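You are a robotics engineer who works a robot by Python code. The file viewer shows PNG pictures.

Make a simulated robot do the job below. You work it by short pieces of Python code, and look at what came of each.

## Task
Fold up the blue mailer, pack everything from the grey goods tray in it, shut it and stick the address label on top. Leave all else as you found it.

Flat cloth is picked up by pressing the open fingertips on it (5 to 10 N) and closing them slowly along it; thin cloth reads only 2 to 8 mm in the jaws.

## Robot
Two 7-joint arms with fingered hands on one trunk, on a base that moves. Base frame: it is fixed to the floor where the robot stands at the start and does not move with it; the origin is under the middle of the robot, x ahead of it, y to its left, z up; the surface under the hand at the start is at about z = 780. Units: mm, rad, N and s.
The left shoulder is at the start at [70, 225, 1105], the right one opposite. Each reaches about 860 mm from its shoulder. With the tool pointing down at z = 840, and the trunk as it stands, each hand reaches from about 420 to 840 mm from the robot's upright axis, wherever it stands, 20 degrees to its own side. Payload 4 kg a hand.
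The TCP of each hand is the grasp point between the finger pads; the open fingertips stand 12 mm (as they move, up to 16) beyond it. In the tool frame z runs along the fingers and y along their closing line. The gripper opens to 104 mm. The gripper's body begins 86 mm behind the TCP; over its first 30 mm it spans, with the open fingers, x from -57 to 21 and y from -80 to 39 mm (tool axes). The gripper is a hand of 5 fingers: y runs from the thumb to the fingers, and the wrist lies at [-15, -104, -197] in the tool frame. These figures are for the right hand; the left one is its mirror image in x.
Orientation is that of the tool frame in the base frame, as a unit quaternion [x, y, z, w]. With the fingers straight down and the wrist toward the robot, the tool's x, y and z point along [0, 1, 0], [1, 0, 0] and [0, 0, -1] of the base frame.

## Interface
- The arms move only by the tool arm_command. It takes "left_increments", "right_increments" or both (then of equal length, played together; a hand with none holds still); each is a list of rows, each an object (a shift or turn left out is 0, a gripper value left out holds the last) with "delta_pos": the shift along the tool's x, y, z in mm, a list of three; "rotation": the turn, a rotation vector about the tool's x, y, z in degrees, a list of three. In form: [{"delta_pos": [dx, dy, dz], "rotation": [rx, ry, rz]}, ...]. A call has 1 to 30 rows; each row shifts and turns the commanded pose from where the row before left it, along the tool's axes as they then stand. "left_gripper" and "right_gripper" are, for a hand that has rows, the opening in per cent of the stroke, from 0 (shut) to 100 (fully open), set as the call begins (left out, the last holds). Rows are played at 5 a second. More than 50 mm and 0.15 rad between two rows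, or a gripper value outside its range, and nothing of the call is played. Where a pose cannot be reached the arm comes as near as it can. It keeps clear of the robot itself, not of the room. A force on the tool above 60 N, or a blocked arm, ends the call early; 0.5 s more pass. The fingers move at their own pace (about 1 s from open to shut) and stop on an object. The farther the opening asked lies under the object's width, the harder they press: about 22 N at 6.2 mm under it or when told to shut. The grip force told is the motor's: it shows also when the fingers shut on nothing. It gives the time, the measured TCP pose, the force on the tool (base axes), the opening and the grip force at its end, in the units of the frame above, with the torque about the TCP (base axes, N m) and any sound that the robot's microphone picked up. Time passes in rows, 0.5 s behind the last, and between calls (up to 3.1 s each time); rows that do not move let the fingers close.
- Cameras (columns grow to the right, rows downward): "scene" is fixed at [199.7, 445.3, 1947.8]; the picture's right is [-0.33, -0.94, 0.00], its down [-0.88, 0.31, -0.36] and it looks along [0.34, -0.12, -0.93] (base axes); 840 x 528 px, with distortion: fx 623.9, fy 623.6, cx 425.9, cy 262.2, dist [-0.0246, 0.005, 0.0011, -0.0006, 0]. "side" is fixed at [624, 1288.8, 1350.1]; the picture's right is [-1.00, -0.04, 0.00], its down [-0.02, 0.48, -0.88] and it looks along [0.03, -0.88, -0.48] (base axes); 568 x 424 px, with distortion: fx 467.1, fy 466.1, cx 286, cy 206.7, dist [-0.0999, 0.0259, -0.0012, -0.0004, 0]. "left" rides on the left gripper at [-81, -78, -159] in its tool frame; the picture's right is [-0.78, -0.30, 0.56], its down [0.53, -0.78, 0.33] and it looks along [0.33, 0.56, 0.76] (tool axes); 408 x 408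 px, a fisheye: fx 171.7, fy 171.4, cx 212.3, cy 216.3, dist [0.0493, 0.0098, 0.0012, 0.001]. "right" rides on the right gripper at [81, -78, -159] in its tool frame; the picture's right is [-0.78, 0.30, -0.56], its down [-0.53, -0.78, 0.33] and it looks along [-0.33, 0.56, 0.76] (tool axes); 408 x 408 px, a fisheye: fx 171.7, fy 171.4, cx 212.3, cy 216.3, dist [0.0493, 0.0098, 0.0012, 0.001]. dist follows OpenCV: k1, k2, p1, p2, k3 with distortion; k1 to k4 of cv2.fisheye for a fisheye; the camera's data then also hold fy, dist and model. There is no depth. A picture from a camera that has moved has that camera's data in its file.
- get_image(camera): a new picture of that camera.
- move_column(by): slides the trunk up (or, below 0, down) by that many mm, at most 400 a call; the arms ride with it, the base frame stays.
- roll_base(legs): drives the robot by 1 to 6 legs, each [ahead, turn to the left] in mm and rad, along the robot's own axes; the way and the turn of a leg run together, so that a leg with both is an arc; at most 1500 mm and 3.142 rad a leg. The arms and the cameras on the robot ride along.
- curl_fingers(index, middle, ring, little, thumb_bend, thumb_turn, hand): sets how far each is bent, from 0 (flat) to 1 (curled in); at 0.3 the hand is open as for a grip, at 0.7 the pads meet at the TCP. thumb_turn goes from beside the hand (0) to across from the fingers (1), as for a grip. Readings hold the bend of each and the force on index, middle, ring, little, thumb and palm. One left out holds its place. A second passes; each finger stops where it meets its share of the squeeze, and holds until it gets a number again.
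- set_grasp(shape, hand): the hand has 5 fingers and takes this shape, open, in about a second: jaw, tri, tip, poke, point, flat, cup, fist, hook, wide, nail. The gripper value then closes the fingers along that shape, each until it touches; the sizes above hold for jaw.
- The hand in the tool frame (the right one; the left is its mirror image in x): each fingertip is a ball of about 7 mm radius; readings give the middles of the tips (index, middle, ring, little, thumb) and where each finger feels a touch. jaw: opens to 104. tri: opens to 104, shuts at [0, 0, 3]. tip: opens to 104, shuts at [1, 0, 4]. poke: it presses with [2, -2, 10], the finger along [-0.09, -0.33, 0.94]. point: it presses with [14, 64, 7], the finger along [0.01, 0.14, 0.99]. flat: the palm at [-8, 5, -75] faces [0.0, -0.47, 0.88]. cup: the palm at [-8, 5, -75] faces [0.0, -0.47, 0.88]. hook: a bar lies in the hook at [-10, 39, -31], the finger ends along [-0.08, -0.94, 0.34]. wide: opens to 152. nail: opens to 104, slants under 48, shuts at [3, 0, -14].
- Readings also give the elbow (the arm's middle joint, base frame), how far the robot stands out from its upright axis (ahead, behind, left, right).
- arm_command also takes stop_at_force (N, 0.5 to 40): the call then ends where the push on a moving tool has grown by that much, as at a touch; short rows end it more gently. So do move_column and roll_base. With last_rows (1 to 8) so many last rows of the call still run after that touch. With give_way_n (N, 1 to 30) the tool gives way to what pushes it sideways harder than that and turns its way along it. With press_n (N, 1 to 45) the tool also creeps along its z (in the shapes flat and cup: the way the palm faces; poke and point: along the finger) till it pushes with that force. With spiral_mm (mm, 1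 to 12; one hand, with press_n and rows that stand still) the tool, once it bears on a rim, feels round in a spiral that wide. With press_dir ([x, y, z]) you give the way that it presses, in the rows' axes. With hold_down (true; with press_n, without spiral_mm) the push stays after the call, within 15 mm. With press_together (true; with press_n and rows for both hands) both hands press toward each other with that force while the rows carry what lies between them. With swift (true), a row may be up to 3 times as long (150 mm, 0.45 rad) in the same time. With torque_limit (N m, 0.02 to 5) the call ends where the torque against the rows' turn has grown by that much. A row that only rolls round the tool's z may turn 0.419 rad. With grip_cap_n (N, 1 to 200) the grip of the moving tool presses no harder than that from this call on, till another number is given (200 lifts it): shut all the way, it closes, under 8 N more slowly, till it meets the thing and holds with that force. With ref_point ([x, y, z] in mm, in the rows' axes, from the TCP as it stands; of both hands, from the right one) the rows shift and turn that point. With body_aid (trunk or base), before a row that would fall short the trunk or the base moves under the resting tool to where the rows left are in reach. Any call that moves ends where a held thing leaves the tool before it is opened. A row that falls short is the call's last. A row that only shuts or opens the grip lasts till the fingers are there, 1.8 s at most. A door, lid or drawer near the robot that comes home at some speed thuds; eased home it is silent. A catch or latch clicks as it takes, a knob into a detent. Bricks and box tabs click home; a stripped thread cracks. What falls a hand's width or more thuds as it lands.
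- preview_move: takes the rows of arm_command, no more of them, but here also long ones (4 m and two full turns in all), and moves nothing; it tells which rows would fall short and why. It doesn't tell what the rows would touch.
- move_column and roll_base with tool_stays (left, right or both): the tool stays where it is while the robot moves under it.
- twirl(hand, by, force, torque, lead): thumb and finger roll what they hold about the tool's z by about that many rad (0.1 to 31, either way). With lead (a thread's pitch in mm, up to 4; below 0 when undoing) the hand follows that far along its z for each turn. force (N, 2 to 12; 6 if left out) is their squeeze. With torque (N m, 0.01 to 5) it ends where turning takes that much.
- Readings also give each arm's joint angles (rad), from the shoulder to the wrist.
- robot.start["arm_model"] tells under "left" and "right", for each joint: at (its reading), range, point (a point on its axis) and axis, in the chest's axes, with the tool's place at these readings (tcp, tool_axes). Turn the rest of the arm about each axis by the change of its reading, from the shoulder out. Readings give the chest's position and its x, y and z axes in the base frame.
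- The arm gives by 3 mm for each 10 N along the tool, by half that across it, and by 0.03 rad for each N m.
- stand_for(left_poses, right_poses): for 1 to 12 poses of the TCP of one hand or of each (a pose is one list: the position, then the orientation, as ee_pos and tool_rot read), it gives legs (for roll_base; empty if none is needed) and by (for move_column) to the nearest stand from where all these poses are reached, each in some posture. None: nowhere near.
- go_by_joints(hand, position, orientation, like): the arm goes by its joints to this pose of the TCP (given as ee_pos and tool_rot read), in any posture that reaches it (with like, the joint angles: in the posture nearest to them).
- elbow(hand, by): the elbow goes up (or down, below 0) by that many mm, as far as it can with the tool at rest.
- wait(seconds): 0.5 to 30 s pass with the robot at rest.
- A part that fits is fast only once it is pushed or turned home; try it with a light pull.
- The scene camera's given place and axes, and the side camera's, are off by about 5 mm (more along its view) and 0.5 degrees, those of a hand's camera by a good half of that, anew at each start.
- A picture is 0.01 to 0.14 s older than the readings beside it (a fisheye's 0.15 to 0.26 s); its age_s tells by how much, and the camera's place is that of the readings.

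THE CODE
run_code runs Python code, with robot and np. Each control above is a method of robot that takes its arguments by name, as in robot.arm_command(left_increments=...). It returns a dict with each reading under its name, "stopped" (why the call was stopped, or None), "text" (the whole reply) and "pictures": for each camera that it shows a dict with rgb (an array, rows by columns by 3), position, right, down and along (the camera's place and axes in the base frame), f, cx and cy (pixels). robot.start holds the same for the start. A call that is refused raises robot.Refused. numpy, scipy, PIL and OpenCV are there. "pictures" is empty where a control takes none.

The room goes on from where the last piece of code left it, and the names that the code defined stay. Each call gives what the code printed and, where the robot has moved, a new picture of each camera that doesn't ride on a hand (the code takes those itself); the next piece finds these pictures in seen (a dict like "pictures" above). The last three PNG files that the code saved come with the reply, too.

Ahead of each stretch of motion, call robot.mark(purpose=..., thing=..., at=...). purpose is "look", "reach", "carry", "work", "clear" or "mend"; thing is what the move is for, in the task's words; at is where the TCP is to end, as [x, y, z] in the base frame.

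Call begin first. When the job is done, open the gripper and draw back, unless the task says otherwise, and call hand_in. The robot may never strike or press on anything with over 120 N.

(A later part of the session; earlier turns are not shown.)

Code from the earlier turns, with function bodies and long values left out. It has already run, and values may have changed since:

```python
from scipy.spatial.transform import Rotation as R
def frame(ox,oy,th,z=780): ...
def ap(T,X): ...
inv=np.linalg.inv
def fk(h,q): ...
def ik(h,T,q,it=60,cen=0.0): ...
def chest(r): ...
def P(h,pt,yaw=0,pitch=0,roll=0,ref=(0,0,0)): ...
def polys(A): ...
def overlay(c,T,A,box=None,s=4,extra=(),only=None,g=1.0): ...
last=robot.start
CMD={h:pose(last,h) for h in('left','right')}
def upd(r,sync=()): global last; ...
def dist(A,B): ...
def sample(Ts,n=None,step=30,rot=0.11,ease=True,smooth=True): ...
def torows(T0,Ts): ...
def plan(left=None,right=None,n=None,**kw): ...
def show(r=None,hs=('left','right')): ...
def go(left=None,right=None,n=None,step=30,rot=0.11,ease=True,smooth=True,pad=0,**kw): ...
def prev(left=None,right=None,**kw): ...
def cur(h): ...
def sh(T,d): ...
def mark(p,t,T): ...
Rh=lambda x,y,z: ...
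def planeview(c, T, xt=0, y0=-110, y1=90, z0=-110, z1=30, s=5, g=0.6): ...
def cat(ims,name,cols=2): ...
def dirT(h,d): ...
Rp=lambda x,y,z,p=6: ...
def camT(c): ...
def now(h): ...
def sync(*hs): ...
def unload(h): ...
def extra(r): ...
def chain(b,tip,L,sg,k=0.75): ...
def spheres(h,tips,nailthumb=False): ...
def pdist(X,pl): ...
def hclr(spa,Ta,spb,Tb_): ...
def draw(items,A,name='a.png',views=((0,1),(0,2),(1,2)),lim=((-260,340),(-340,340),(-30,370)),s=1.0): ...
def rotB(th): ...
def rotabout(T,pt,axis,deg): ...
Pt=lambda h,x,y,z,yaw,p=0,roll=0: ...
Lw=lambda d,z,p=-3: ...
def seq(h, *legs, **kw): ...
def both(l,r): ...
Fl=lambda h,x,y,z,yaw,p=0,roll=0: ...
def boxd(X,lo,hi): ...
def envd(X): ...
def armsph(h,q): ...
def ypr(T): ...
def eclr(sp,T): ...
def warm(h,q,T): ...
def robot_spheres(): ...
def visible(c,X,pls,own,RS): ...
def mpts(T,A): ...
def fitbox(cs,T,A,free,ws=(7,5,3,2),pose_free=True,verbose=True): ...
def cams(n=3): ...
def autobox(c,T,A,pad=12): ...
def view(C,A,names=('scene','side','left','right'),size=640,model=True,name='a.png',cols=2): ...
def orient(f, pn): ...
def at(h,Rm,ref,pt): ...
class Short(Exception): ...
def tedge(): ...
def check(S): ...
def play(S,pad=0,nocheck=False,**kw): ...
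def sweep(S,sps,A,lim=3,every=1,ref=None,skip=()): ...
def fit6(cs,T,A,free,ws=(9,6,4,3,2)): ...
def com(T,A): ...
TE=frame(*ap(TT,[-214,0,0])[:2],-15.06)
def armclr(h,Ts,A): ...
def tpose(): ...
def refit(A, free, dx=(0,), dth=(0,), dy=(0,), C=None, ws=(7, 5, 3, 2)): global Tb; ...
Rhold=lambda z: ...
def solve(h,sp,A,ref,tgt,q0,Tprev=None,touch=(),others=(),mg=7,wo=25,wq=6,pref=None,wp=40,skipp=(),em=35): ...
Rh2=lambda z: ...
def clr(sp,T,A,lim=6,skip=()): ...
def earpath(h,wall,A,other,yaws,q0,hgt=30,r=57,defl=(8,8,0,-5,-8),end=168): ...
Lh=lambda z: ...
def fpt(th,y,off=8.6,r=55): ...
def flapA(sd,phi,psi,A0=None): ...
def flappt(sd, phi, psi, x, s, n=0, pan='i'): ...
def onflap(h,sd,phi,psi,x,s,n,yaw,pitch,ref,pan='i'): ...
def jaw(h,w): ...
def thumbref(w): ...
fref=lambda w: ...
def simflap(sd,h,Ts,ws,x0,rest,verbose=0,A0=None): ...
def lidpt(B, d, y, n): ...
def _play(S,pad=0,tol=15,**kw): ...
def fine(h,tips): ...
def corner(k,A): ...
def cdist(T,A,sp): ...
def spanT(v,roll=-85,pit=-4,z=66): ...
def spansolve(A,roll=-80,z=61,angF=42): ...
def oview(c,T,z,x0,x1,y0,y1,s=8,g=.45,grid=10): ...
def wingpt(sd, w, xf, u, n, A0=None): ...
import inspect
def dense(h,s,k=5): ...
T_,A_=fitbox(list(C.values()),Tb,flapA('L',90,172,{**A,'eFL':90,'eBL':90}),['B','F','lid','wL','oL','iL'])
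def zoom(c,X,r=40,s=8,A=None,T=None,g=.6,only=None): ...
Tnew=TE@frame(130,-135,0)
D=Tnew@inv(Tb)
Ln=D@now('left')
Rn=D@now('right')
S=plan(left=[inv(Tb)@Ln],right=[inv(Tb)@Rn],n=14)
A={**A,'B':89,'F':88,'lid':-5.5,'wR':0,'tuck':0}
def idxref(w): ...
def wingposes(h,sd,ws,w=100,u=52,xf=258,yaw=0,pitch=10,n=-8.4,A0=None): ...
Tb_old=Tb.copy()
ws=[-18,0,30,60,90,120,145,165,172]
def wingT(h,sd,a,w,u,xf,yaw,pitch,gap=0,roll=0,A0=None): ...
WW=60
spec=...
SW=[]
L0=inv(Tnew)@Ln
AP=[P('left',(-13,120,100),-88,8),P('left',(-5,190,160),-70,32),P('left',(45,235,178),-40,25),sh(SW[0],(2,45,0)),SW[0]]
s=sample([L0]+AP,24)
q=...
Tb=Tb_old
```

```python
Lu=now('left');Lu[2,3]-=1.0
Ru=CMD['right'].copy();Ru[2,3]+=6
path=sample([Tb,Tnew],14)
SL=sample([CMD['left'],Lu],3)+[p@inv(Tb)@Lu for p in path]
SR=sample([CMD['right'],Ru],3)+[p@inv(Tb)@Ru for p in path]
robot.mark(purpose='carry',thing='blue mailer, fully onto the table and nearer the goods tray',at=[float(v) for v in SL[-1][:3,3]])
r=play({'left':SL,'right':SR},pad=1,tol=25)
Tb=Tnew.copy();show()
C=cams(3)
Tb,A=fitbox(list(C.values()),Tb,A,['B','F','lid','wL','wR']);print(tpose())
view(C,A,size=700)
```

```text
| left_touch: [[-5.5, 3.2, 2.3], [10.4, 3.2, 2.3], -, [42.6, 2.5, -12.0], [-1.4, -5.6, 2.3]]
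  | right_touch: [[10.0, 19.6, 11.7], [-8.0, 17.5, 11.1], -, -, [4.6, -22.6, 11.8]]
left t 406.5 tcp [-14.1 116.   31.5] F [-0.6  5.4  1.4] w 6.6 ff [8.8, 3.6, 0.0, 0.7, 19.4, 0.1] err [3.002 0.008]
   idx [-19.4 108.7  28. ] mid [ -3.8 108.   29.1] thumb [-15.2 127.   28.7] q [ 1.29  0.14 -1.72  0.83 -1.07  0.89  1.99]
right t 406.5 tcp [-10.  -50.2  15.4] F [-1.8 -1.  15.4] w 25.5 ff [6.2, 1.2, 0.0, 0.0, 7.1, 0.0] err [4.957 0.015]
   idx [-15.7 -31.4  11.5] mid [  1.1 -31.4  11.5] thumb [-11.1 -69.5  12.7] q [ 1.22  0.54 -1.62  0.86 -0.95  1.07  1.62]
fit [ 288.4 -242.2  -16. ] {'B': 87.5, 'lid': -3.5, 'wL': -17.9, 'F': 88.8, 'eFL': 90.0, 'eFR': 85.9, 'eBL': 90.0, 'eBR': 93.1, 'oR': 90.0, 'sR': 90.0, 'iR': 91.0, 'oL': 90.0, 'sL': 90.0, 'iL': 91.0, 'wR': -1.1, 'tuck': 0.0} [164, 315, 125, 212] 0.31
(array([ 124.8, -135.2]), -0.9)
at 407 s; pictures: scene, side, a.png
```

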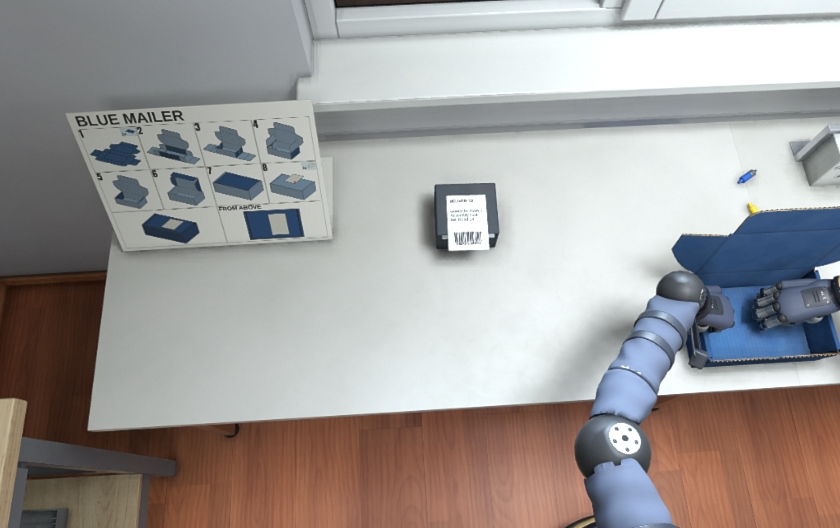

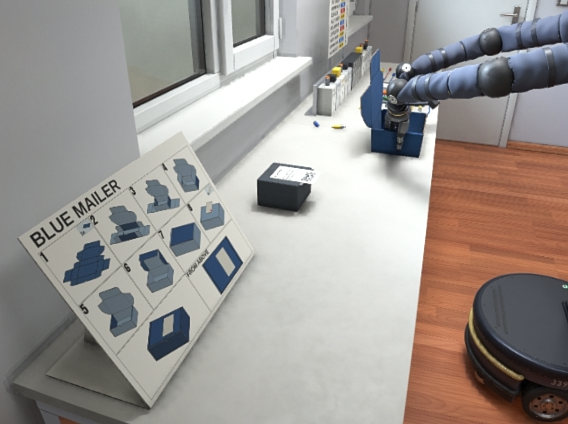

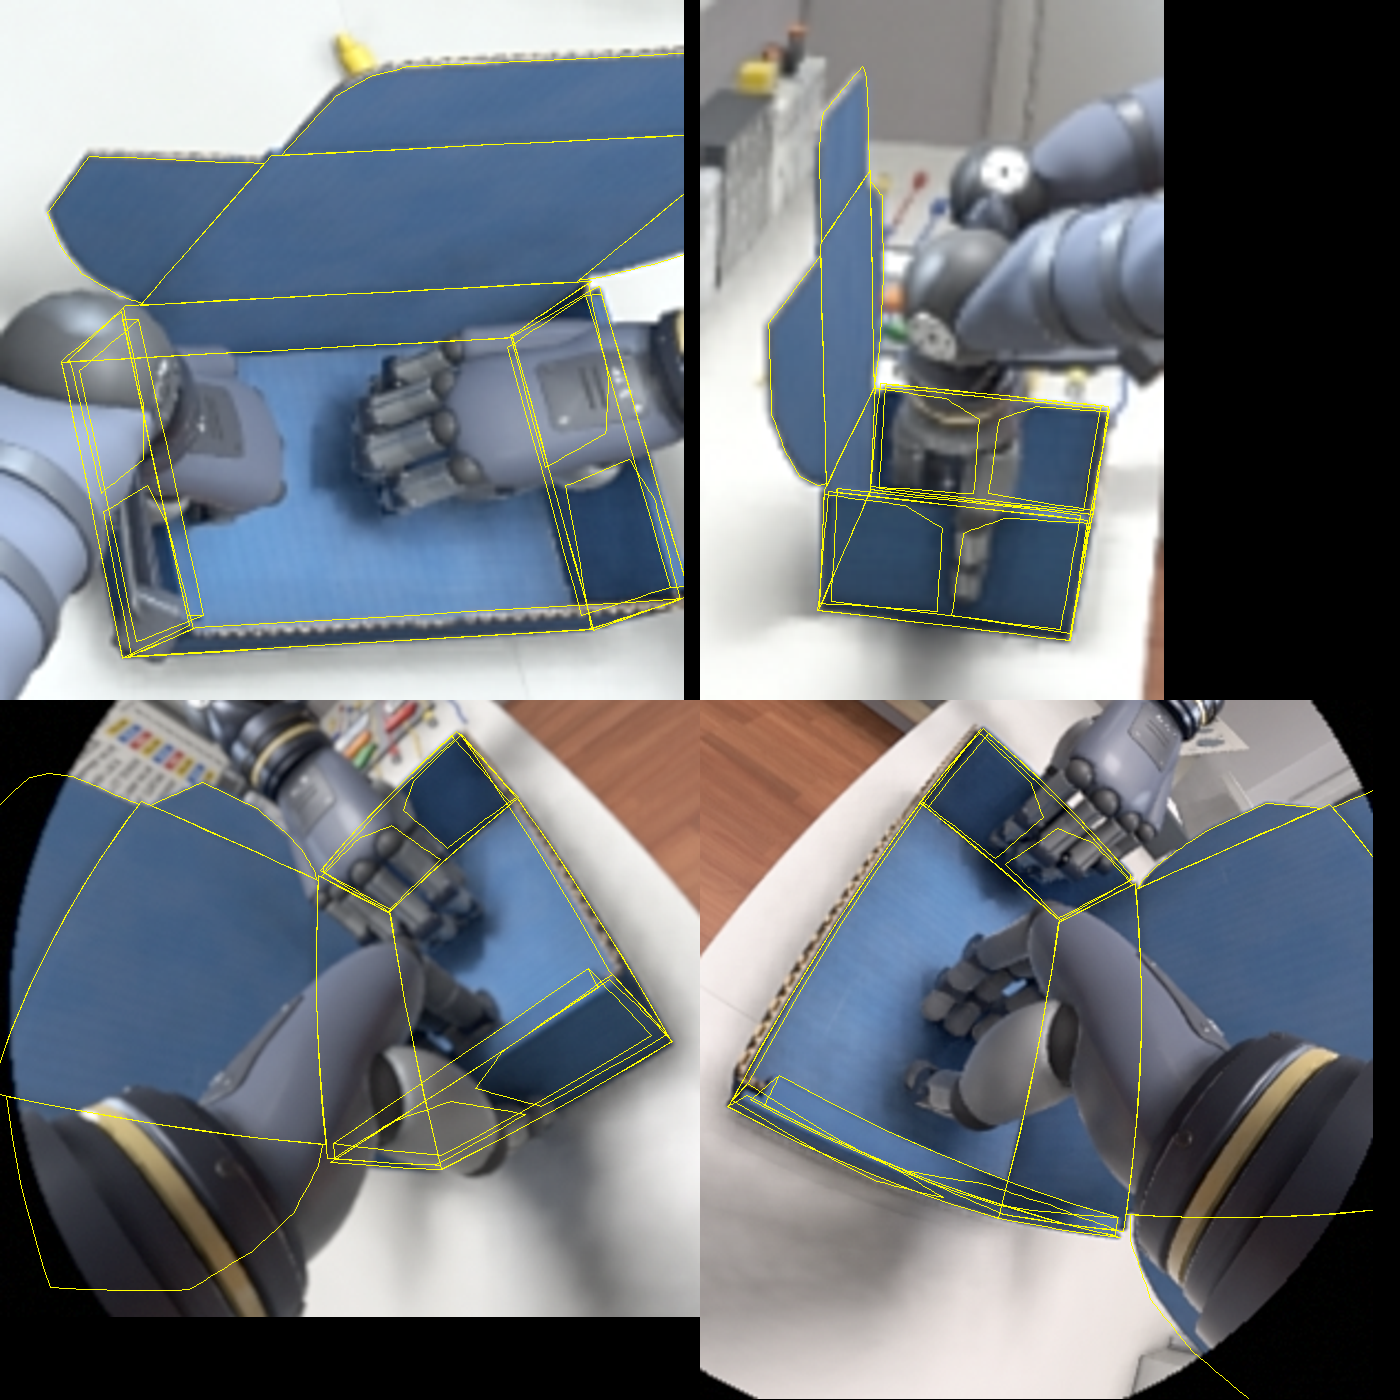

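```python
def chestB(): return inv(Tb)@chest(last)
def ikB(h,T,q,cen=1): 
    q,e,_=ik(h,inv(chestB())@T,q,80,cen);return q,e
def jpath(h,q1,q2,n=8): return [chestB()@fk(h,q1+(q2-q1)*t)[0] for t in np.linspace(0,1,n+1)[1:]]
spec=[(-18,-15,0,8),(-18,-15,0,0),(10,-15,0,0),(40,-15,2,0),(70,-12,6,0),(100,-8,12,0),(130,-4,18,0),(155,0,23,0),(175,3,26,0)]
SW=[wingT('left','L',a,WW,50,258,yaw,p,g)[0] for a,yaw,p,g in spec]
U1=P('left',(-10,124,108),-88,8);U2=sh(SW[0],(2,48,0))
q1=warm('left',np.array(last['left_joint angles']),U1);q2,e=ikB('left',U2,np.array([1.0,.25,-.9,1.2,.5,-1.3,.5]))
print(q1.round(2),q2.round(2),e)
JP=jpath('left',q1,q2,8)
for T in JP:print(T[:3,3].round(),ypr(T),clr(jaw('left',WW),T,A,15))
s=seq('left',(None,2),([U1]+JP+[SW[0]],None))
print(len(s),check({'left':s}))
s2=s+sample([s[-1]]+[Tb@x for x in SW[1:]],16)
print(check({'left':s2}))
```

```text
[ 1.35  0.3  -1.62  1.02 -0.98  0.9   2.01] [ 1.16  0.26 -0.94  1.16  0.73 -1.25  0.42] 0.0005703045108519124
[ 35.  70. 169.] [-80.  27.   8.] {'lit2/lid': 11.7, 'lit3/lid': 7.7}
[ 86.  54. 232.] [-65.  42.  12.] {'th3/lid': 5.2, 'idx2/tuck': 8.6, 'idx3/tuck': 1.1, 'mid1/tuck': 4.4, 'mid2/tuck': -8.4, 'mid3/tuck': -7.9, 'ring1/tuck': -8.8, 'ring2/tuck': -8.3, 'ring3/tuck': 2.5, 'lit1/tuck': -7.3, 'lit2/tuck': -3.3, 'lit3/tuck': 7.5, 'palm/tuck': 12.4}
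[136.  71. 278.] [-49.  51.  11.] {'th1/tuck': 6.9, 'th2/tuck': -4.4, 'th3/tuck': 1.9}
[175. 111. 295.] [-33.  53.   7.] {}
[192. 155. 283.] [-20.  46.   3.] {}
[184. 191. 250.] [-12.  34.   2.] {}
[149. 211. 211.] [-10.  17.   2.] {}
[ 91. 216. 182.] [-15.   0.  -0.] {}
34 (True, 'every row is in reach')
(True, 'every row is in reach')
at 407 s; pictures: scene, side
```

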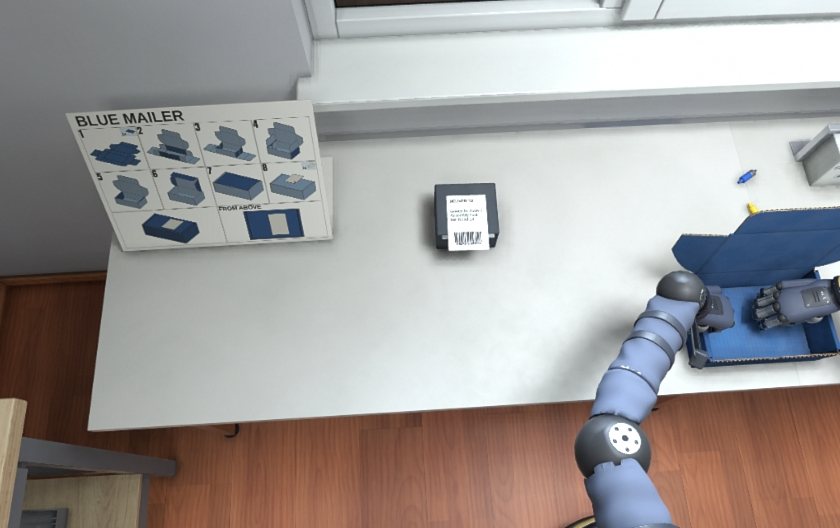

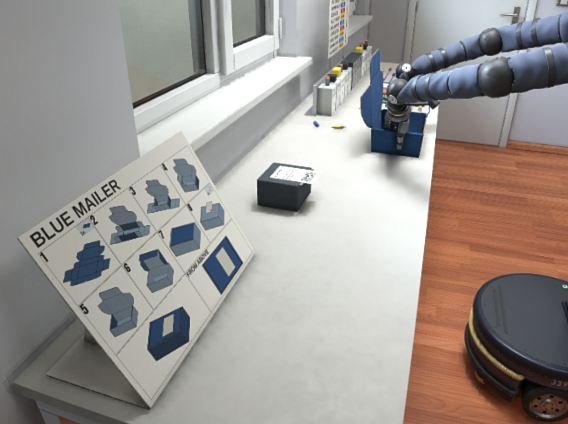

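```python
AP=[U1,P('left',(-2,160,150),-80,24,6),P('left',(15,190,180),-65,40,10),P('left',(40,212,200),-48,48,9),P('left',(68,226,208),-32,48,6),P('left',(90,228,205),-20,38,3),P('left',(100,218,195),-14,20,1),P('left',(93,198,184),-15,4,0),SW[0]]
s=seq('left',(None,2),(AP,None))
print(len(s),check({'left':s}))
q=np.array(last['left_joint angles'])
for T in s[2:]:
    T=inv(Tb)@T;q=warm('left',q,T);print(T[:3,3].round(),ypr(T),q.round(2),clr(jaw('left',WW),T,A,12))
s2=s+sample([s[-1]]+[Tb@x for x in SW[1:]],16)
print(check({'left':s2}))
```

```text
31 (True, 'every row is in reach')
[-11. 115.  42.] [-89.  -0.   1.] [ 1.3   0.16 -1.71  0.86 -1.06  0.89  2.  ] {}
[-11. 116.  56.] [-89.   1.   1.] [ 1.32  0.19 -1.7   0.9  -1.05  0.89  2.01] {}
[-11. 117.  70.] [-89.   3.   0.] [ 1.33  0.22 -1.68  0.94 -1.03  0.89  2.02] {}
[-10. 119.  84.] [-88.   4.   0.] [ 1.34  0.25 -1.66  0.97 -1.02  0.89  2.02] {}
[-10. 122.  99.] [-88.   6.   0.] [ 1.35  0.28 -1.64  1.   -1.    0.9   2.02] {}
[-10. 125. 112.] [-87.   9.   1.] [ 1.35  0.32 -1.61  1.05 -0.98  0.88  2.01] {}
[ -9. 133. 125.] [-86.  13.   2.] [ 1.33  0.39 -1.58  1.13 -0.97  0.82  2.  ] {}
[ -6. 145. 136.] [-83.  18.   4.] [ 1.3   0.47 -1.53  1.21 -0.94  0.76  1.97] {}
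[ -3. 158. 148.] [-81.  23.   6.] [ 1.26  0.54 -1.47  1.27 -0.91  0.71  1.91] {}
[  1. 168. 158.] [-76.  28.   7.] [ 1.2   0.6  -1.41  1.33 -0.88  0.63  1.87] {}
[  7. 178. 169.] [-71.  33.   9.] [ 1.14  0.65 -1.34  1.4  -0.85  0.53  1.82] {}
[ 13. 188. 178.] [-66.  39.  10.] [ 1.05  0.69 -1.25  1.44 -0.81  0.45  1.74] {}
[ 23. 198. 188.] [-59.  43.  10.] [ 1.    0.72 -1.21  1.5  -0.8   0.31  1.74] {}
[ 34. 208. 197.] [-51.  46.   9.] [ 0.97  0.74 -1.19  1.55 -0.8   0.16  1.76] {}
[ 47. 216. 203.] [-44.  48.   8.] [ 1.02  0.76 -1.29  1.59 -0.79 -0.03  1.83] {}
[ 61. 224. 207.] [-36.  48.   7.] [ 1.17  0.76 -1.5   1.62 -0.69 -0.26  1.88] {}
[ 74. 227. 208.] [-29.  46.   5.] [ 1.31  0.73 -1.67  1.63 -0.49 -0.43  1.83] {}
[ 84. 228. 206.] [-24.  41.   4.] [ 1.42  0.67 -1.79  1.61 -0.24 -0.54  1.76] {}
[ 91. 228. 205.] [-20.  37.   3.] [ 1.51  0.61 -1.87  1.6  -0.03 -0.63  1.69] {}
[ 95. 225. 202.] [-18.  31.   2.] [ 1.6   0.56 -1.95  1.55  0.21 -0.63  1.62] {}
[ 98. 222. 198.] [-16.  25.   1.] [ 1.67  0.49 -2.02  1.5   0.43 -0.62  1.54] {}
[100. 218. 195.] [-14.  20.   1.] [ 1.73  0.43 -2.08  1.44  0.63 -0.62  1.46] {}
[100. 214. 192.] [-14.  16.   1.] [ 1.77  0.38 -2.14  1.38  0.85 -0.58  1.34] {}
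[ 98. 210. 189.] [-15.  12.   1.] [ 1.8   0.33 -2.18  1.33  1.05 -0.56  1.21] {}
[ 96. 206. 186.] [-15.   8.   0.] [ 1.81  0.29 -2.19  1.28  1.22 -0.56  1.08] {}
[ 94. 200. 185.] [-15.   5.   0.] [ 1.81  0.27 -2.19  1.23  1.36 -0.59  0.96] {'idx3/wL': 9.7}
[ 92. 193. 183.] [-15.   3.   0.] [ 1.8   0.24 -2.17  1.19  1.44 -0.62  0.89] {'idx2/wL': 9.0, 'idx3/wL': 5.5}
[ 91. 181. 183.] [-15.   1.   0.] [ 1.79  0.21 -2.15  1.15  1.49 -0.66  0.85] {'idx2/wL': 9.9, 'idx3/wL': 6.1, 'mid3/wL': 10.0}
[ 89. 168. 182.] [-15.  -0.   0.] [ 1.77  0.17 -2.14  1.1   1.53 -0.69  0.81] {'idx3/wL': 8.9, 'mid3/wL': 8.1}
(True, 'every row is in reach')
at 407 s; pictures: scene, side
```

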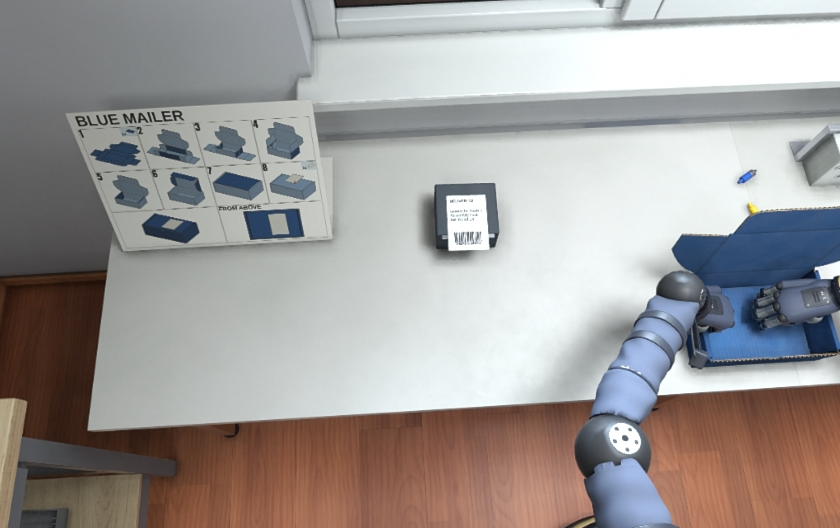

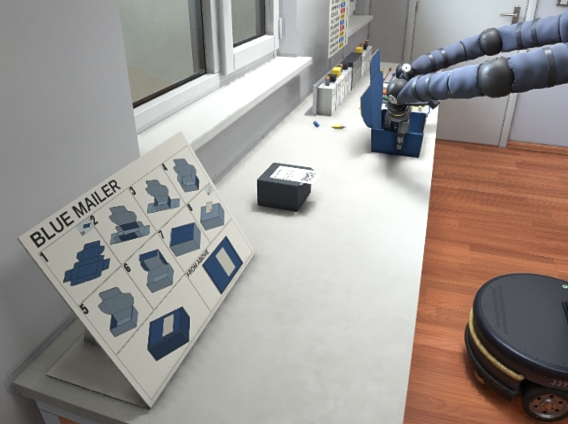

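```python
AP[-3]=sh(AP[-3],(4,0,0));AP[-2]=sh(AP[-2],(8,0,0));AP[-1]=sh(SW[0],(3,0,0))
s=seq('left',(None,2),(AP,26))
mark('reach','blue mailer: left wing of the lid',AP[-1])
r=play({'left':s},left_gripper=WW/1.04,grip_cap_n=200);show()
C=cams(3)
Tb,A=fitbox(list(C.values()),Tb,A,['B','F','lid','wL','wR']);print(tpose())
view(C,A,size=700)
```

```text
Traceback (most recent call last):
  File "code171", line 4, in <module>
    r=play({'left':s},left_gripper=WW/1.04,grip_cap_n=200);show()
  File "code44", line 11, in play
    return _play(S,pad,**kw)
  File "code98", line 6, in _play
    r=upd(robot.arm_command(**a,**kw));extra(r)
          ~~~~~~~~~~~~~~~~~^^^^^^^^^^
Refused: row 15 steps farther than a row can; nothing moved
at 407 s; pictures: scene, side
```

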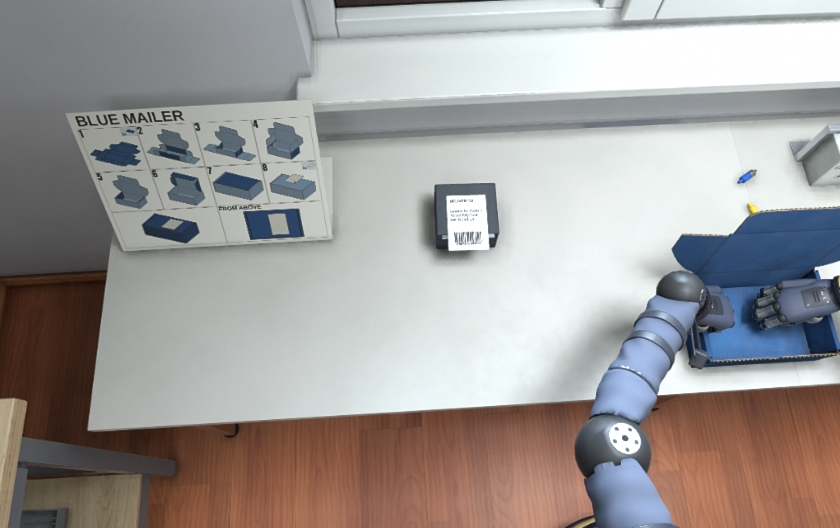

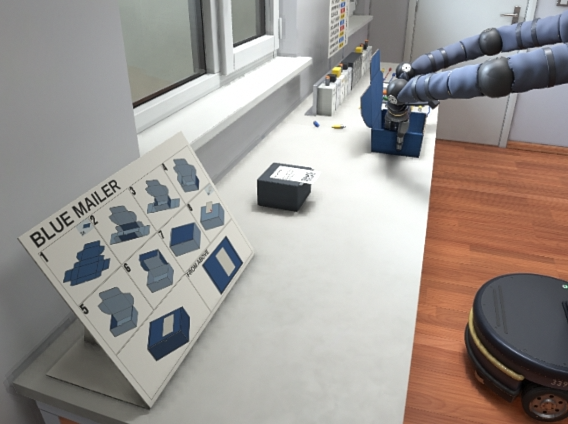

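```python
def maxstep(h,s): 
    d=np.array([dist(a,b) for a,b in zip([CMD[h]]+s[:-1],s)]);return d.max(0).round(3)
s=seq('left',(None,2),(AP,28));print(maxstep('left',s))
if maxstep('left',s)[1]>.149: s=seq('left',(None,2),(AP,28),ease=False)
print(maxstep('left',s))
r=play({'left':s},left_gripper=WW/1.04,grip_cap_n=200);show()
C=cams(3)
Tb,A=fitbox(list(C.values()),Tb,A,['B','F','lid','wL','wR']);print(tpose())
view(C,A,size=700)
```

```text
[18.409  0.143]
[18.409  0.143]
  | right_touch: [[10.3, 19.2, 11.1], [-7.4, 16.8, 11.9], -, -, [3.3, -22.3, 12.1]]
left t 414.6 tcp [ 90.7 167.8 183.3] F [-0.2  0.8 -0.6] w 59.4 ff [0.0, 0.0, 0.0, 0.0, 0.0, 0.0] err [2.245 0.01 ]
   idx [124.6 152.4 180.6] mid [129.  168.6 179.5] thumb [ 53.7 177.3 180.1] q [ 1.73  0.2  -2.04  1.1   1.45 -0.74  0.8 ]
right t 414.6 tcp [ -3.9 -49.9  15.4] F [-2.3 -0.7 14.8] w 25.8 ff [6.7, 1.5, 0.0, 0.1, 6.4, 0.0] err [5.004 0.015]
   idx [-10.  -31.2  11.5] mid [  6.8 -30.9  11.5] thumb [ -5.  -69.6  13.6] q [ 1.22  0.53 -1.62  0.86 -0.95  1.07  1.62]
fit [ 288.3 -242.5  -15.8] {'B': 91.9, 'lid': -9.5, 'wL': -21.3, 'F': 88.9, 'eFL': 90.0, 'eFR': 85.9, 'eBL': 90.0, 'eBR': 93.1, 'oR': 90.0, 'sR': 90.0, 'iR': 91.0, 'oL': 90.0, 'sL': 90.0, 'iL': 91.0, 'wR': -4.8, 'tuck': 0.0} [103, 271, 170, 227] 0.47
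(array([ 124.8, -135.5]), -0.8)
at 415 s; pictures: scene, side, a.png
```

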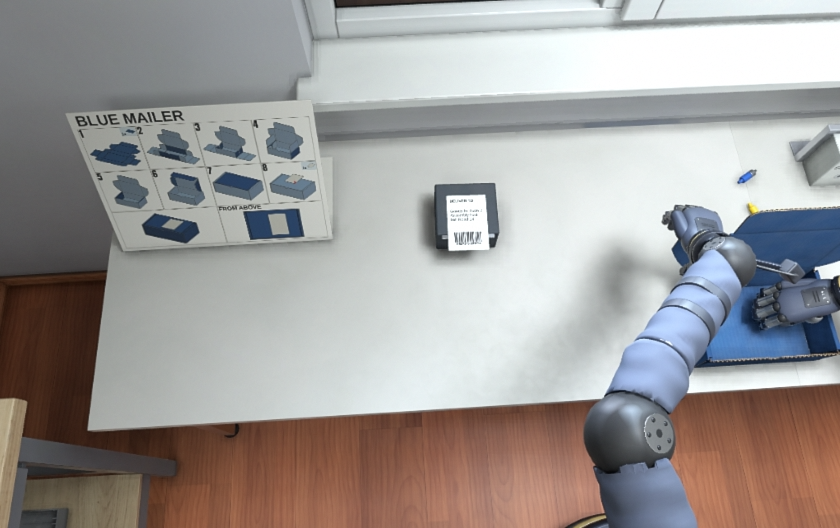

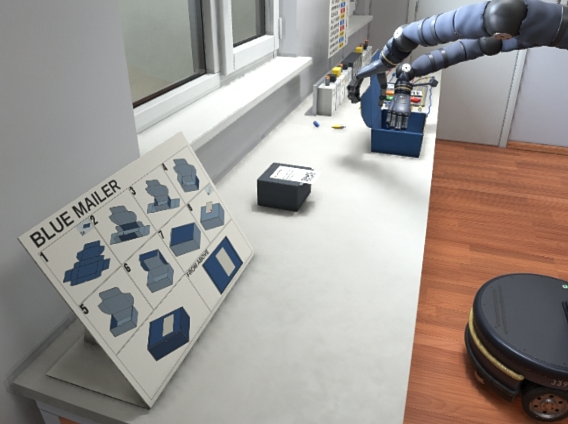

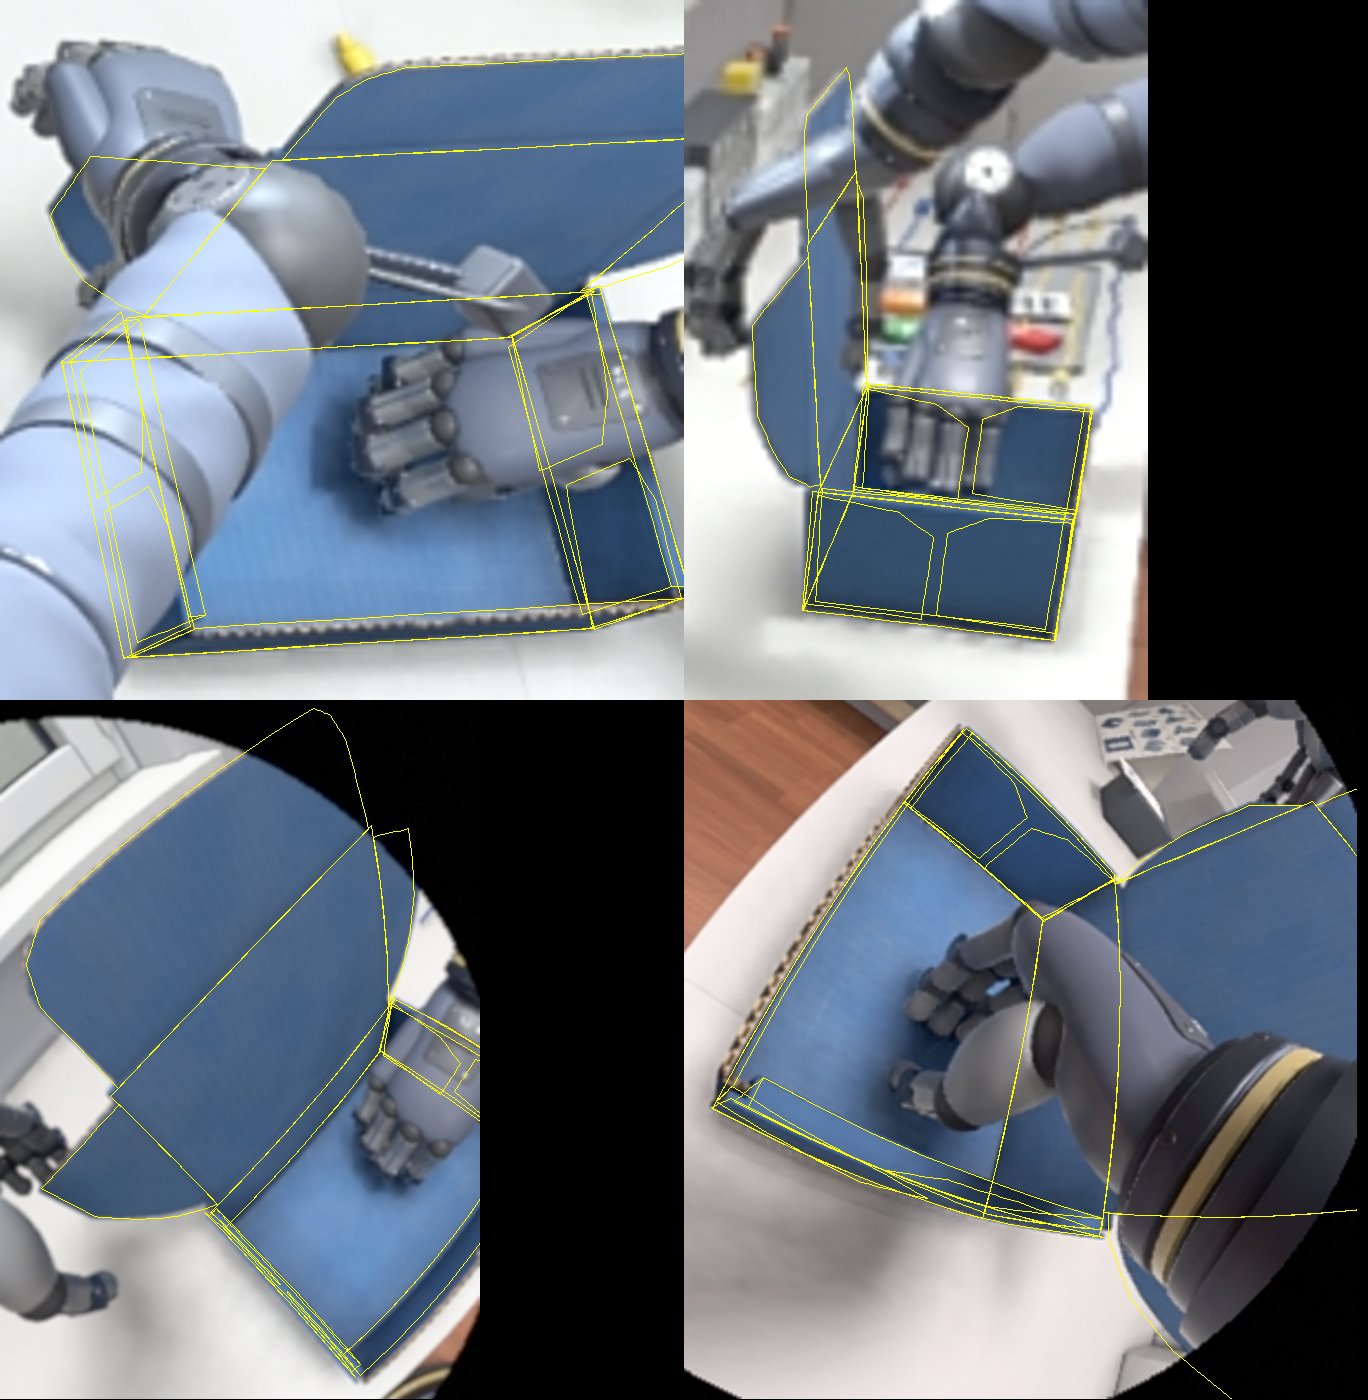

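```python
A={**A,'B':89,'lid':-5.6,'wL':-19,'wR':-1}
SW=[wingT('left','L',a,WW,50,258,yaw,p,g)[0] for a,yaw,p,g in spec]
S=plan(left=SW[1:],n=18)
print(min(hclr(jaw('left',WW),T,jaw('right',25),CMD['right'])[0] for T in S['left']))
mark('work','blue mailer: crease left wing of the lid',SW[-1])
r=play(S,pad=3);show()
C=cams(3)
T_,A_=fitbox(list(C.values()),Tb,{**A,'wL':172},['B','F','lid','wL','wR']);print(tpose())
view(C,A_,size=700)
```

```text
75
  | left_mean force: [6.1, 18.49, 13.75]
  | left_touch: [[-13.4, 36.9, -52.4], -, -, [43.6, 31.8, -29.9], -]
  | right_mean force: [1.37, -7.59, 19.95]
  | right_touch: [[9.0, 8.5, 8.5], [-7.2, 10.5, 9.1], -, -, [3.2, -26.5, 12.1]]
left t 419.0 tcp [ 45.3  76.5 182.3] F [ 0.6 19.7 13.8] w 59.4 ff [25.8, 0.1, 0.0, 0.5, 0.1, 0.1] err [16.527  0.062]
   idx [ 79.5  73.7 196.8] mid [ 78.8  90.4 195.1] thumb [ 12.9  72.7 162.1] q [ 1.63  0.02 -2.02  1.42  0.5  -1.23  1.96]
right t 419.0 tcp [ -1.6 -51.8  18.8] F [ 2.3 -7.5 19.6] w 25.2 ff [9.8, 5.3, 0.1, 0.0, 5.5, 0.0] err [1.831 0.007]
   idx [ -6.5 -42.2  18.2] mid [  9.4 -38.   17. ] thumb [  0.2 -74.8  15.7] q [ 1.23  0.54 -1.62  0.85 -0.95  1.07  1.62]
Traceback (most recent call last):
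  File "code173", line 6, in <module>
    r=play(S,pad=3);show()
  File "code44", line 11, in play
    return _play(S,pad,**kw)
  File "code98", line 13, in _play
    if reach or off or(r['stopped'] and 'stop_at_force' not in kw):show(r);raise Short(r['stopped'] or 'fell short')
                                                                           ^^^^^^^^^^^^^^^^^^^^^^^^^^^^^^^^^^^^^^^^^
Short: fell short
at 419 s; pictures: scene, side
```

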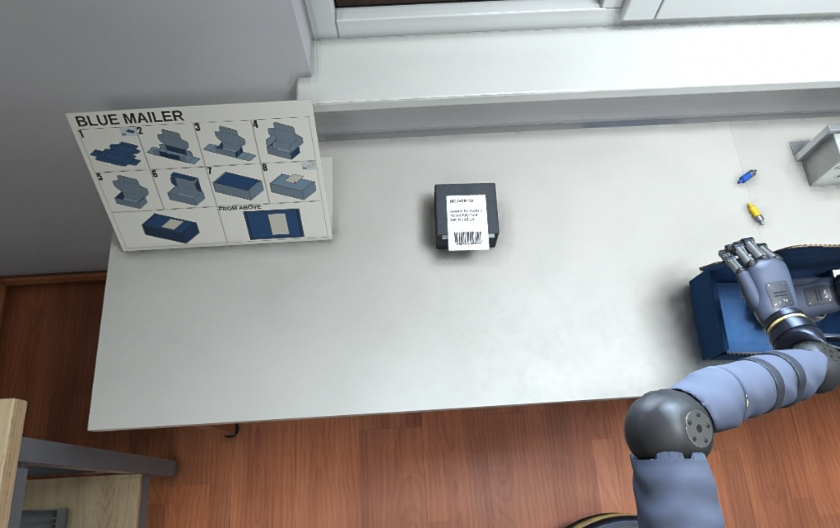

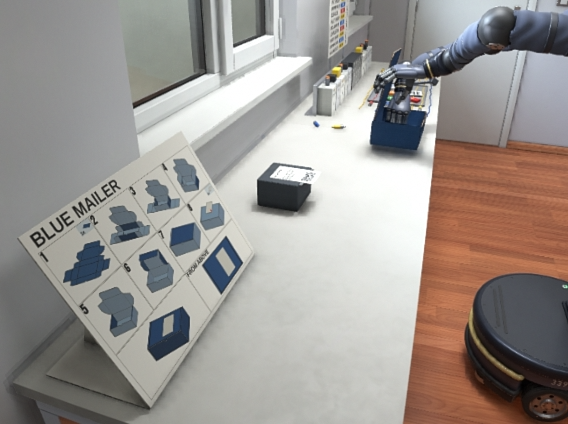

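```python
C=cams(3)
cat([overlay(C['scene'],Tb,None,(660,200,840,400),3.8,g=.7),overlay(C['side'],Tb,None,(345,30,465,170),5.4,g=.7),overlay(C['left'],Tb,None,(0,0,408,408),1.86,g=.7),overlay(C['right'],Tb,None,(0,0,408,408),1.86,g=.7)],'a.png',2)
```

```text
at 419 s; pictures: a.png
```

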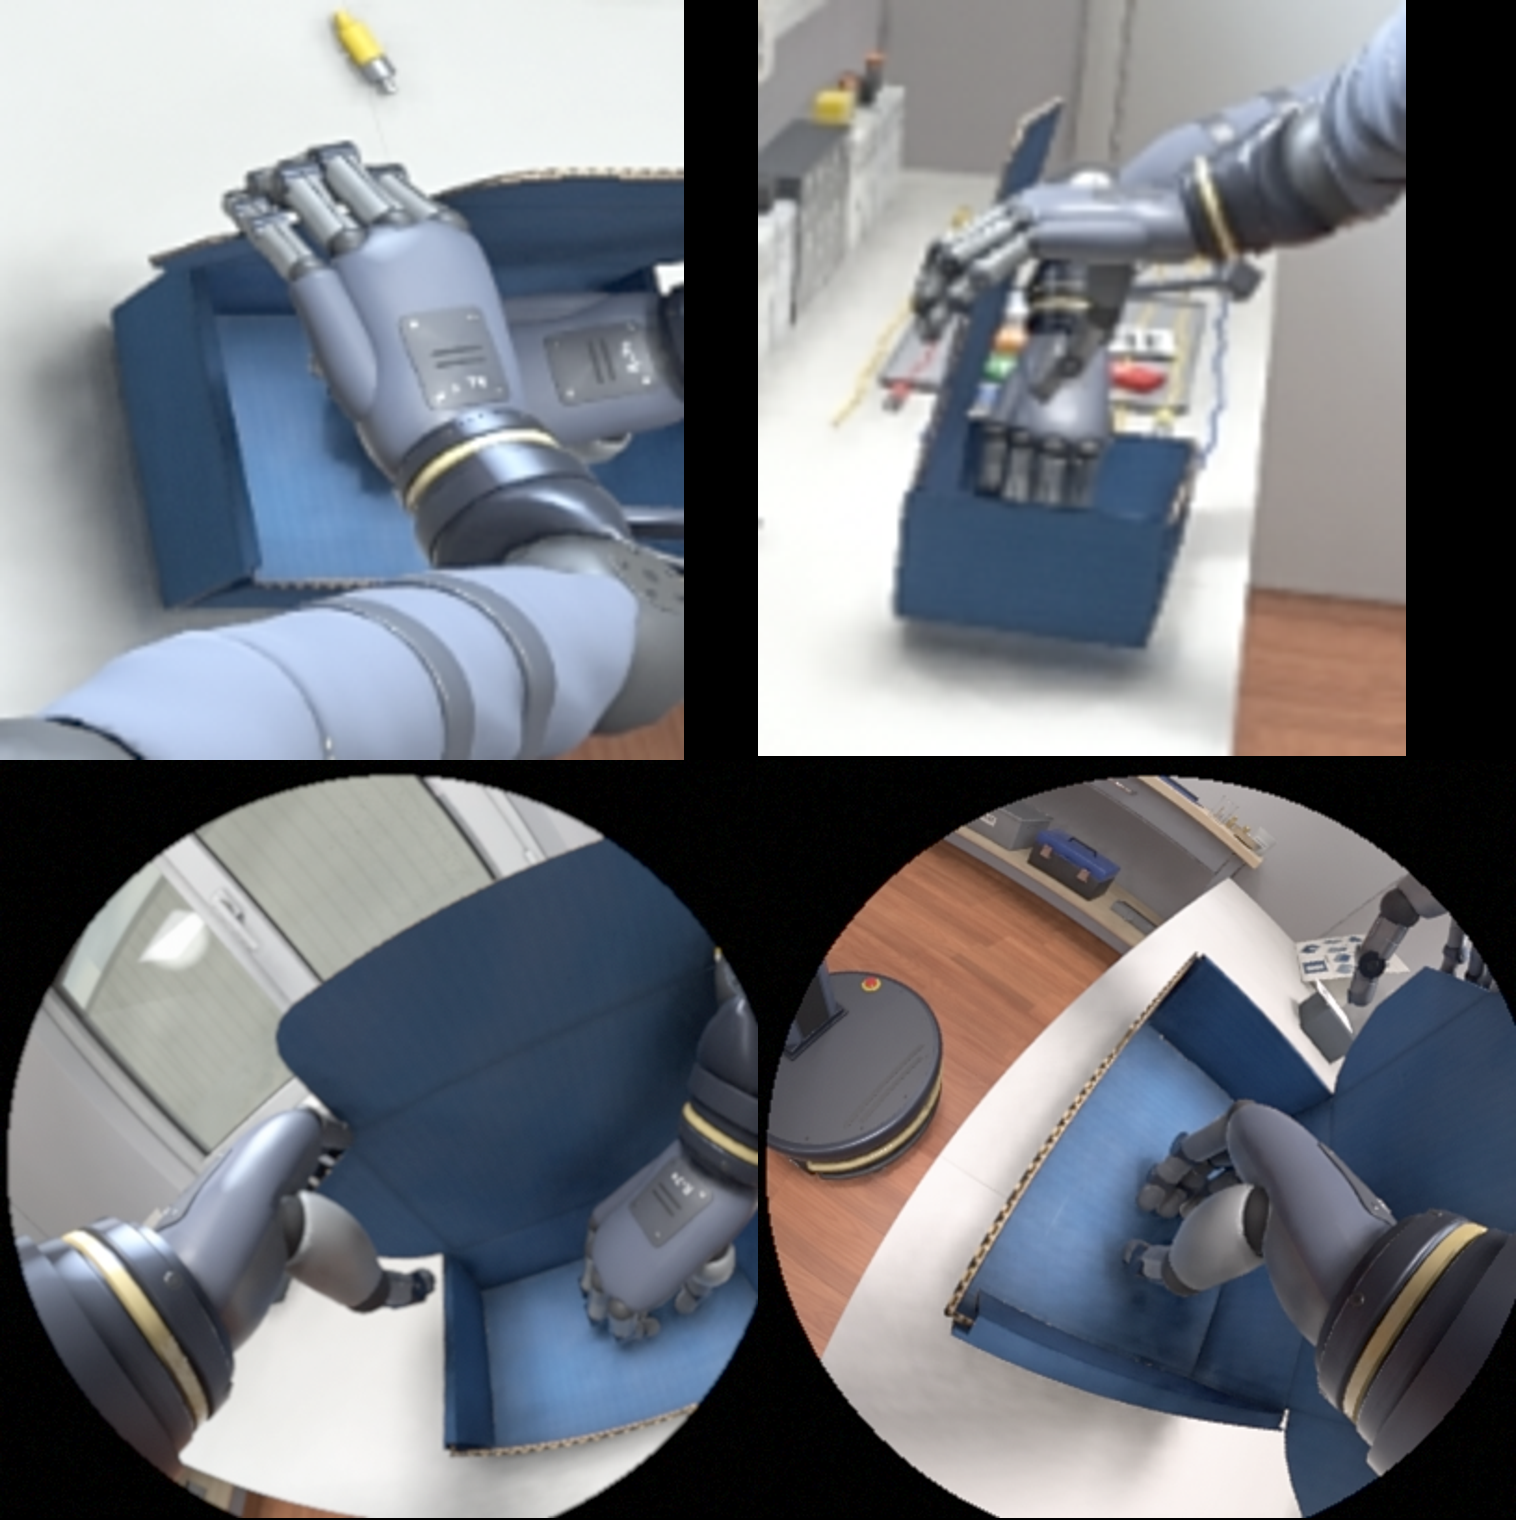

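```python
M=np.eye(4);M[:3,:3]=R.from_euler('x',8,degrees=True).as_matrix();M[:3,3]=np.array([0,-121,0])-M[:3,:3]@np.array([0,-121,0])
T6,A6=fit6(list(C.values()),Tb@M,{**A,'B':92,'lid':10,'wL':0},['B','F','lid','wL','wR','tuck'],ws=(14,10,7,5,3,2))
print((inv(Tb)@T6).round(2))
Tk=Tb;Tb=T6;view(C,A6,size=700);Tb=Tk
```

```text
fit [ 288.4 -262.2  788.4] [-18.   -0.2   4.6] {'B': 93.1, 'lid': 4.7, 'wL': 13.4, 'F': 87.6, 'eFL': 90.0, 'eFR': 85.9, 'eBL': 90.0, 'eBR': 93.1, 'oR': 90.0, 'sR': 90.0, 'iR': 91.0, 'oL': 90.0, 'sL': 90.0, 'iL': 91.0, 'wR': -2.4, 'tuck': 13.2} [119, 262, 123, 188] 0.43
[[ 1.00e+00  4.00e-02 -1.00e-02  5.46e+00]
 [-4.00e-02  1.00e+00 -8.00e-02 -1.89e+01]
 [ 0.00e+00  8.00e-02  1.00e+00  8.44e+00]
 [ 0.00e+00  0.00e+00  0.00e+00  1.00e+00]]
at 419 s; pictures: a.png
```

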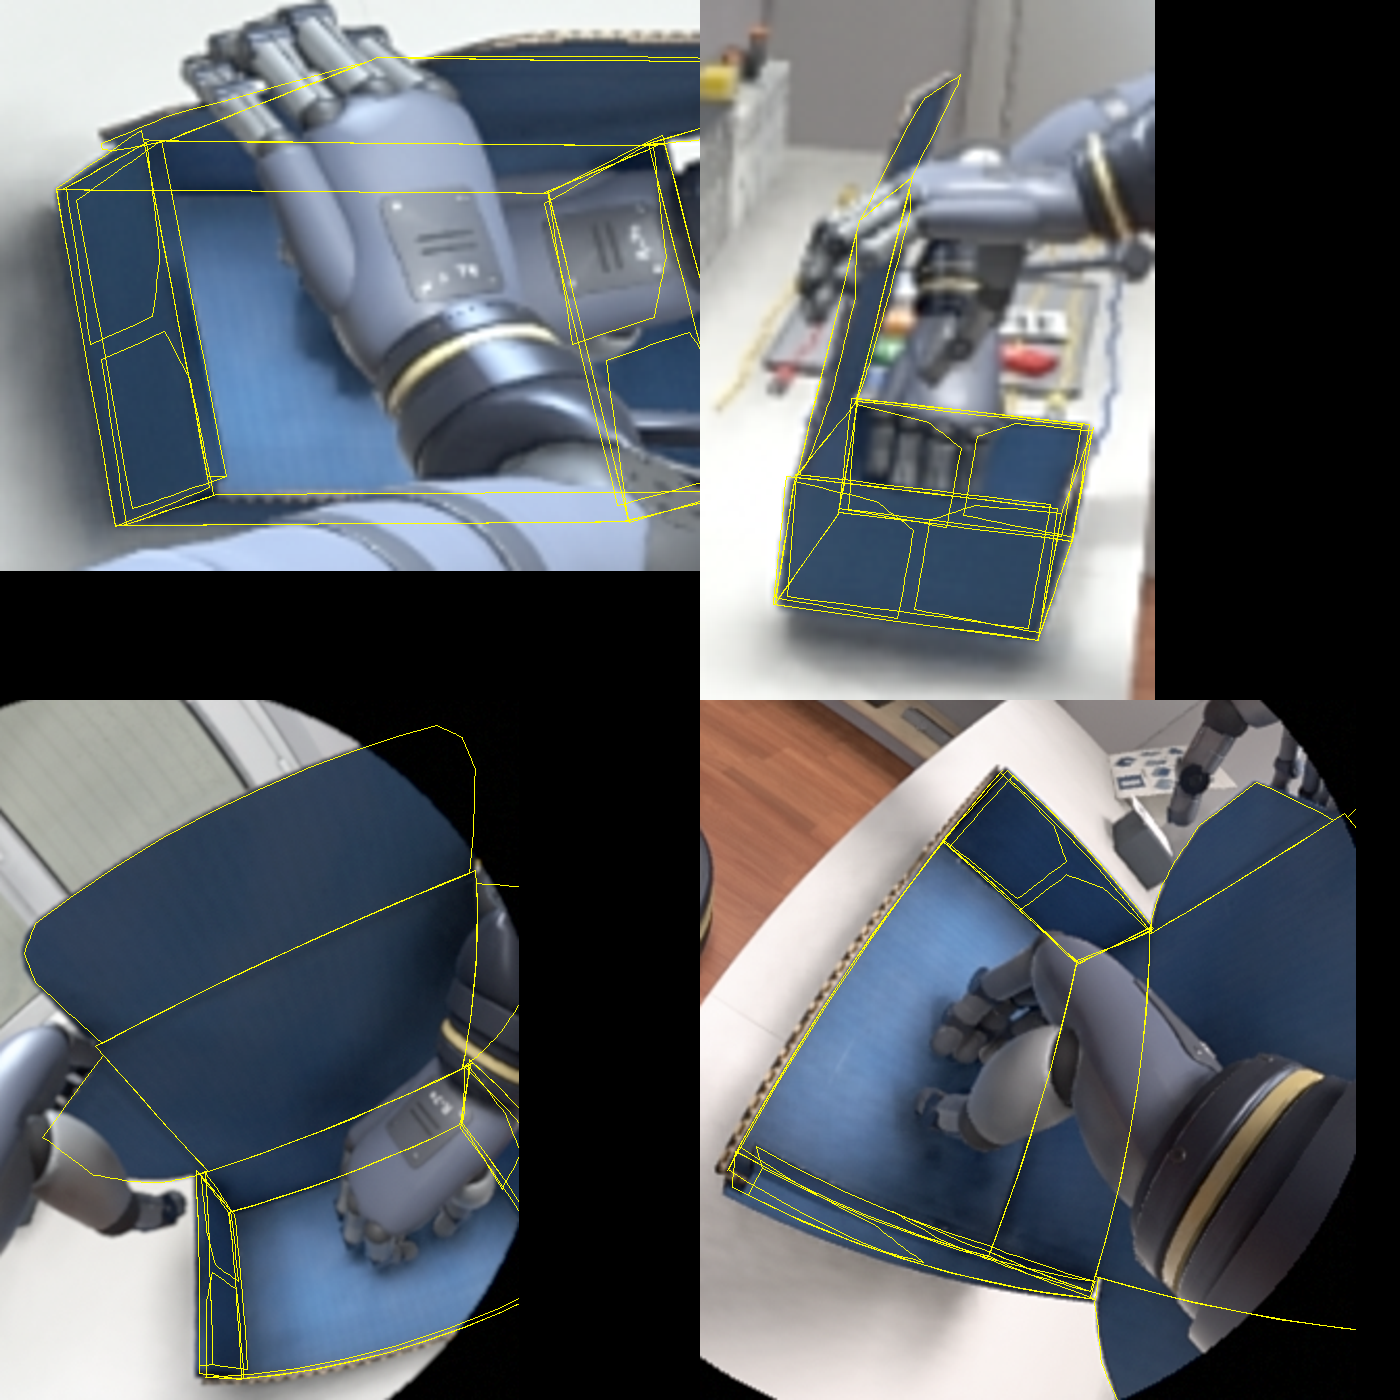

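```python
T=P('left',(62,152,186),-8,12)
mark('mend','blue mailer: let the tilted box settle',T)
r=go(left=[P('left',(48,110,183),0,22),T],n=9,pad=2,tol=25);show()
C=cams(3)
Tb,A=fitbox(list(C.values()),Tb@frame(5,-12,-2,0),{**A,'B':90,'lid':5,'wL':13,'tuck':10},['B','F','lid','wL','wR','tuck'],ws=(12,8,5,3,2));print(tpose())
view(C,A,size=700);show()
```

```text
| left_mean force: [-0.2, -0.14, -0.16]
  | right_mean force: [-0.2, -2.52, 13.64]
  | right_touch: [[9.5, 19.1, 11.8], [-6.0, 18.0, 12.0], -, -, [2.4, -24.5, 12.3]]
left t 422.1 tcp [ 62.1 152.  186.3] F [ 0.1 -0.8  0.3] w 59.2 ff [0.0, 0.0, 0.1, 0.0, 0.1, 0.1] err [0.31 0.01]
   idx [ 96.7 141.3 190.2] mid [100.  157.3 190.2] thumb [ 25.7 156.8 175.2] q [ 1.73  0.27 -2.03  1.45  0.85 -0.85  1.48]
right t 422.1 tcp [ -1.9 -52.2  13.7] F [ 1.6 -2.4 14.4] w 26.1 ff [2.9, 1.2, 0.0, 0.0, 9.8, 0.0] err [6.138e+00 6.000e-03]
   idx [ -7.3 -34.8  10. ] mid [  9.2 -33.8   9.9] thumb [ -0.9 -74.4  10.7] q [ 1.23  0.54 -1.62  0.86 -0.96  1.07  1.62]
fit [ 288.  -261.3  -17.9] {'B': 92.9, 'lid': 0.1, 'wL': 4.8, 'F': 88.2, 'eFL': 90.0, 'eFR': 85.9, 'eBL': 90.0, 'eBR': 93.1, 'oR': 90.0, 'sR': 90.0, 'iR': 91.0, 'oL': 90.0, 'sL': 90.0, 'iL': 91.0, 'wR': -3.1, 'tuck': 0.8} [87, 304, 149, 178] 0.46
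(array([ 129.4, -153.8]), -2.8)
left t 422.1 tcp [ 51.1 172.1 186.3] F [ 0.2 -0.8  0.3] w 59.2 ff [0.0, 0.0, 0.1, 0.0, 0.1, 0.1] err [0.31 0.01]
   idx [ 86.1 162.6 190.2] mid [ 88.8 178.7 190.2] thumb [ 14.6 175.6 175.2] q [ 1.73  0.27 -2.03  1.45  0.85 -0.85  1.48]
right t 422.1 tcp [ -5.6 -34.3  13.7] F [ 1.7 -2.3 14.4] w 26.1 ff [2.9, 1.2, 0.0, 0.0, 9.8, 0.0] err [6.138e+00 6.000e-03]
   idx [-11.6 -17.1  10. ] mid [  4.9 -15.5   9.9] thumb [ -3.7 -56.4  10.7] q [ 1.23  0.54 -1.62  0.86 -0.96  1.07  1.62]
at 422 s; pictures: scene, side, a.png
```

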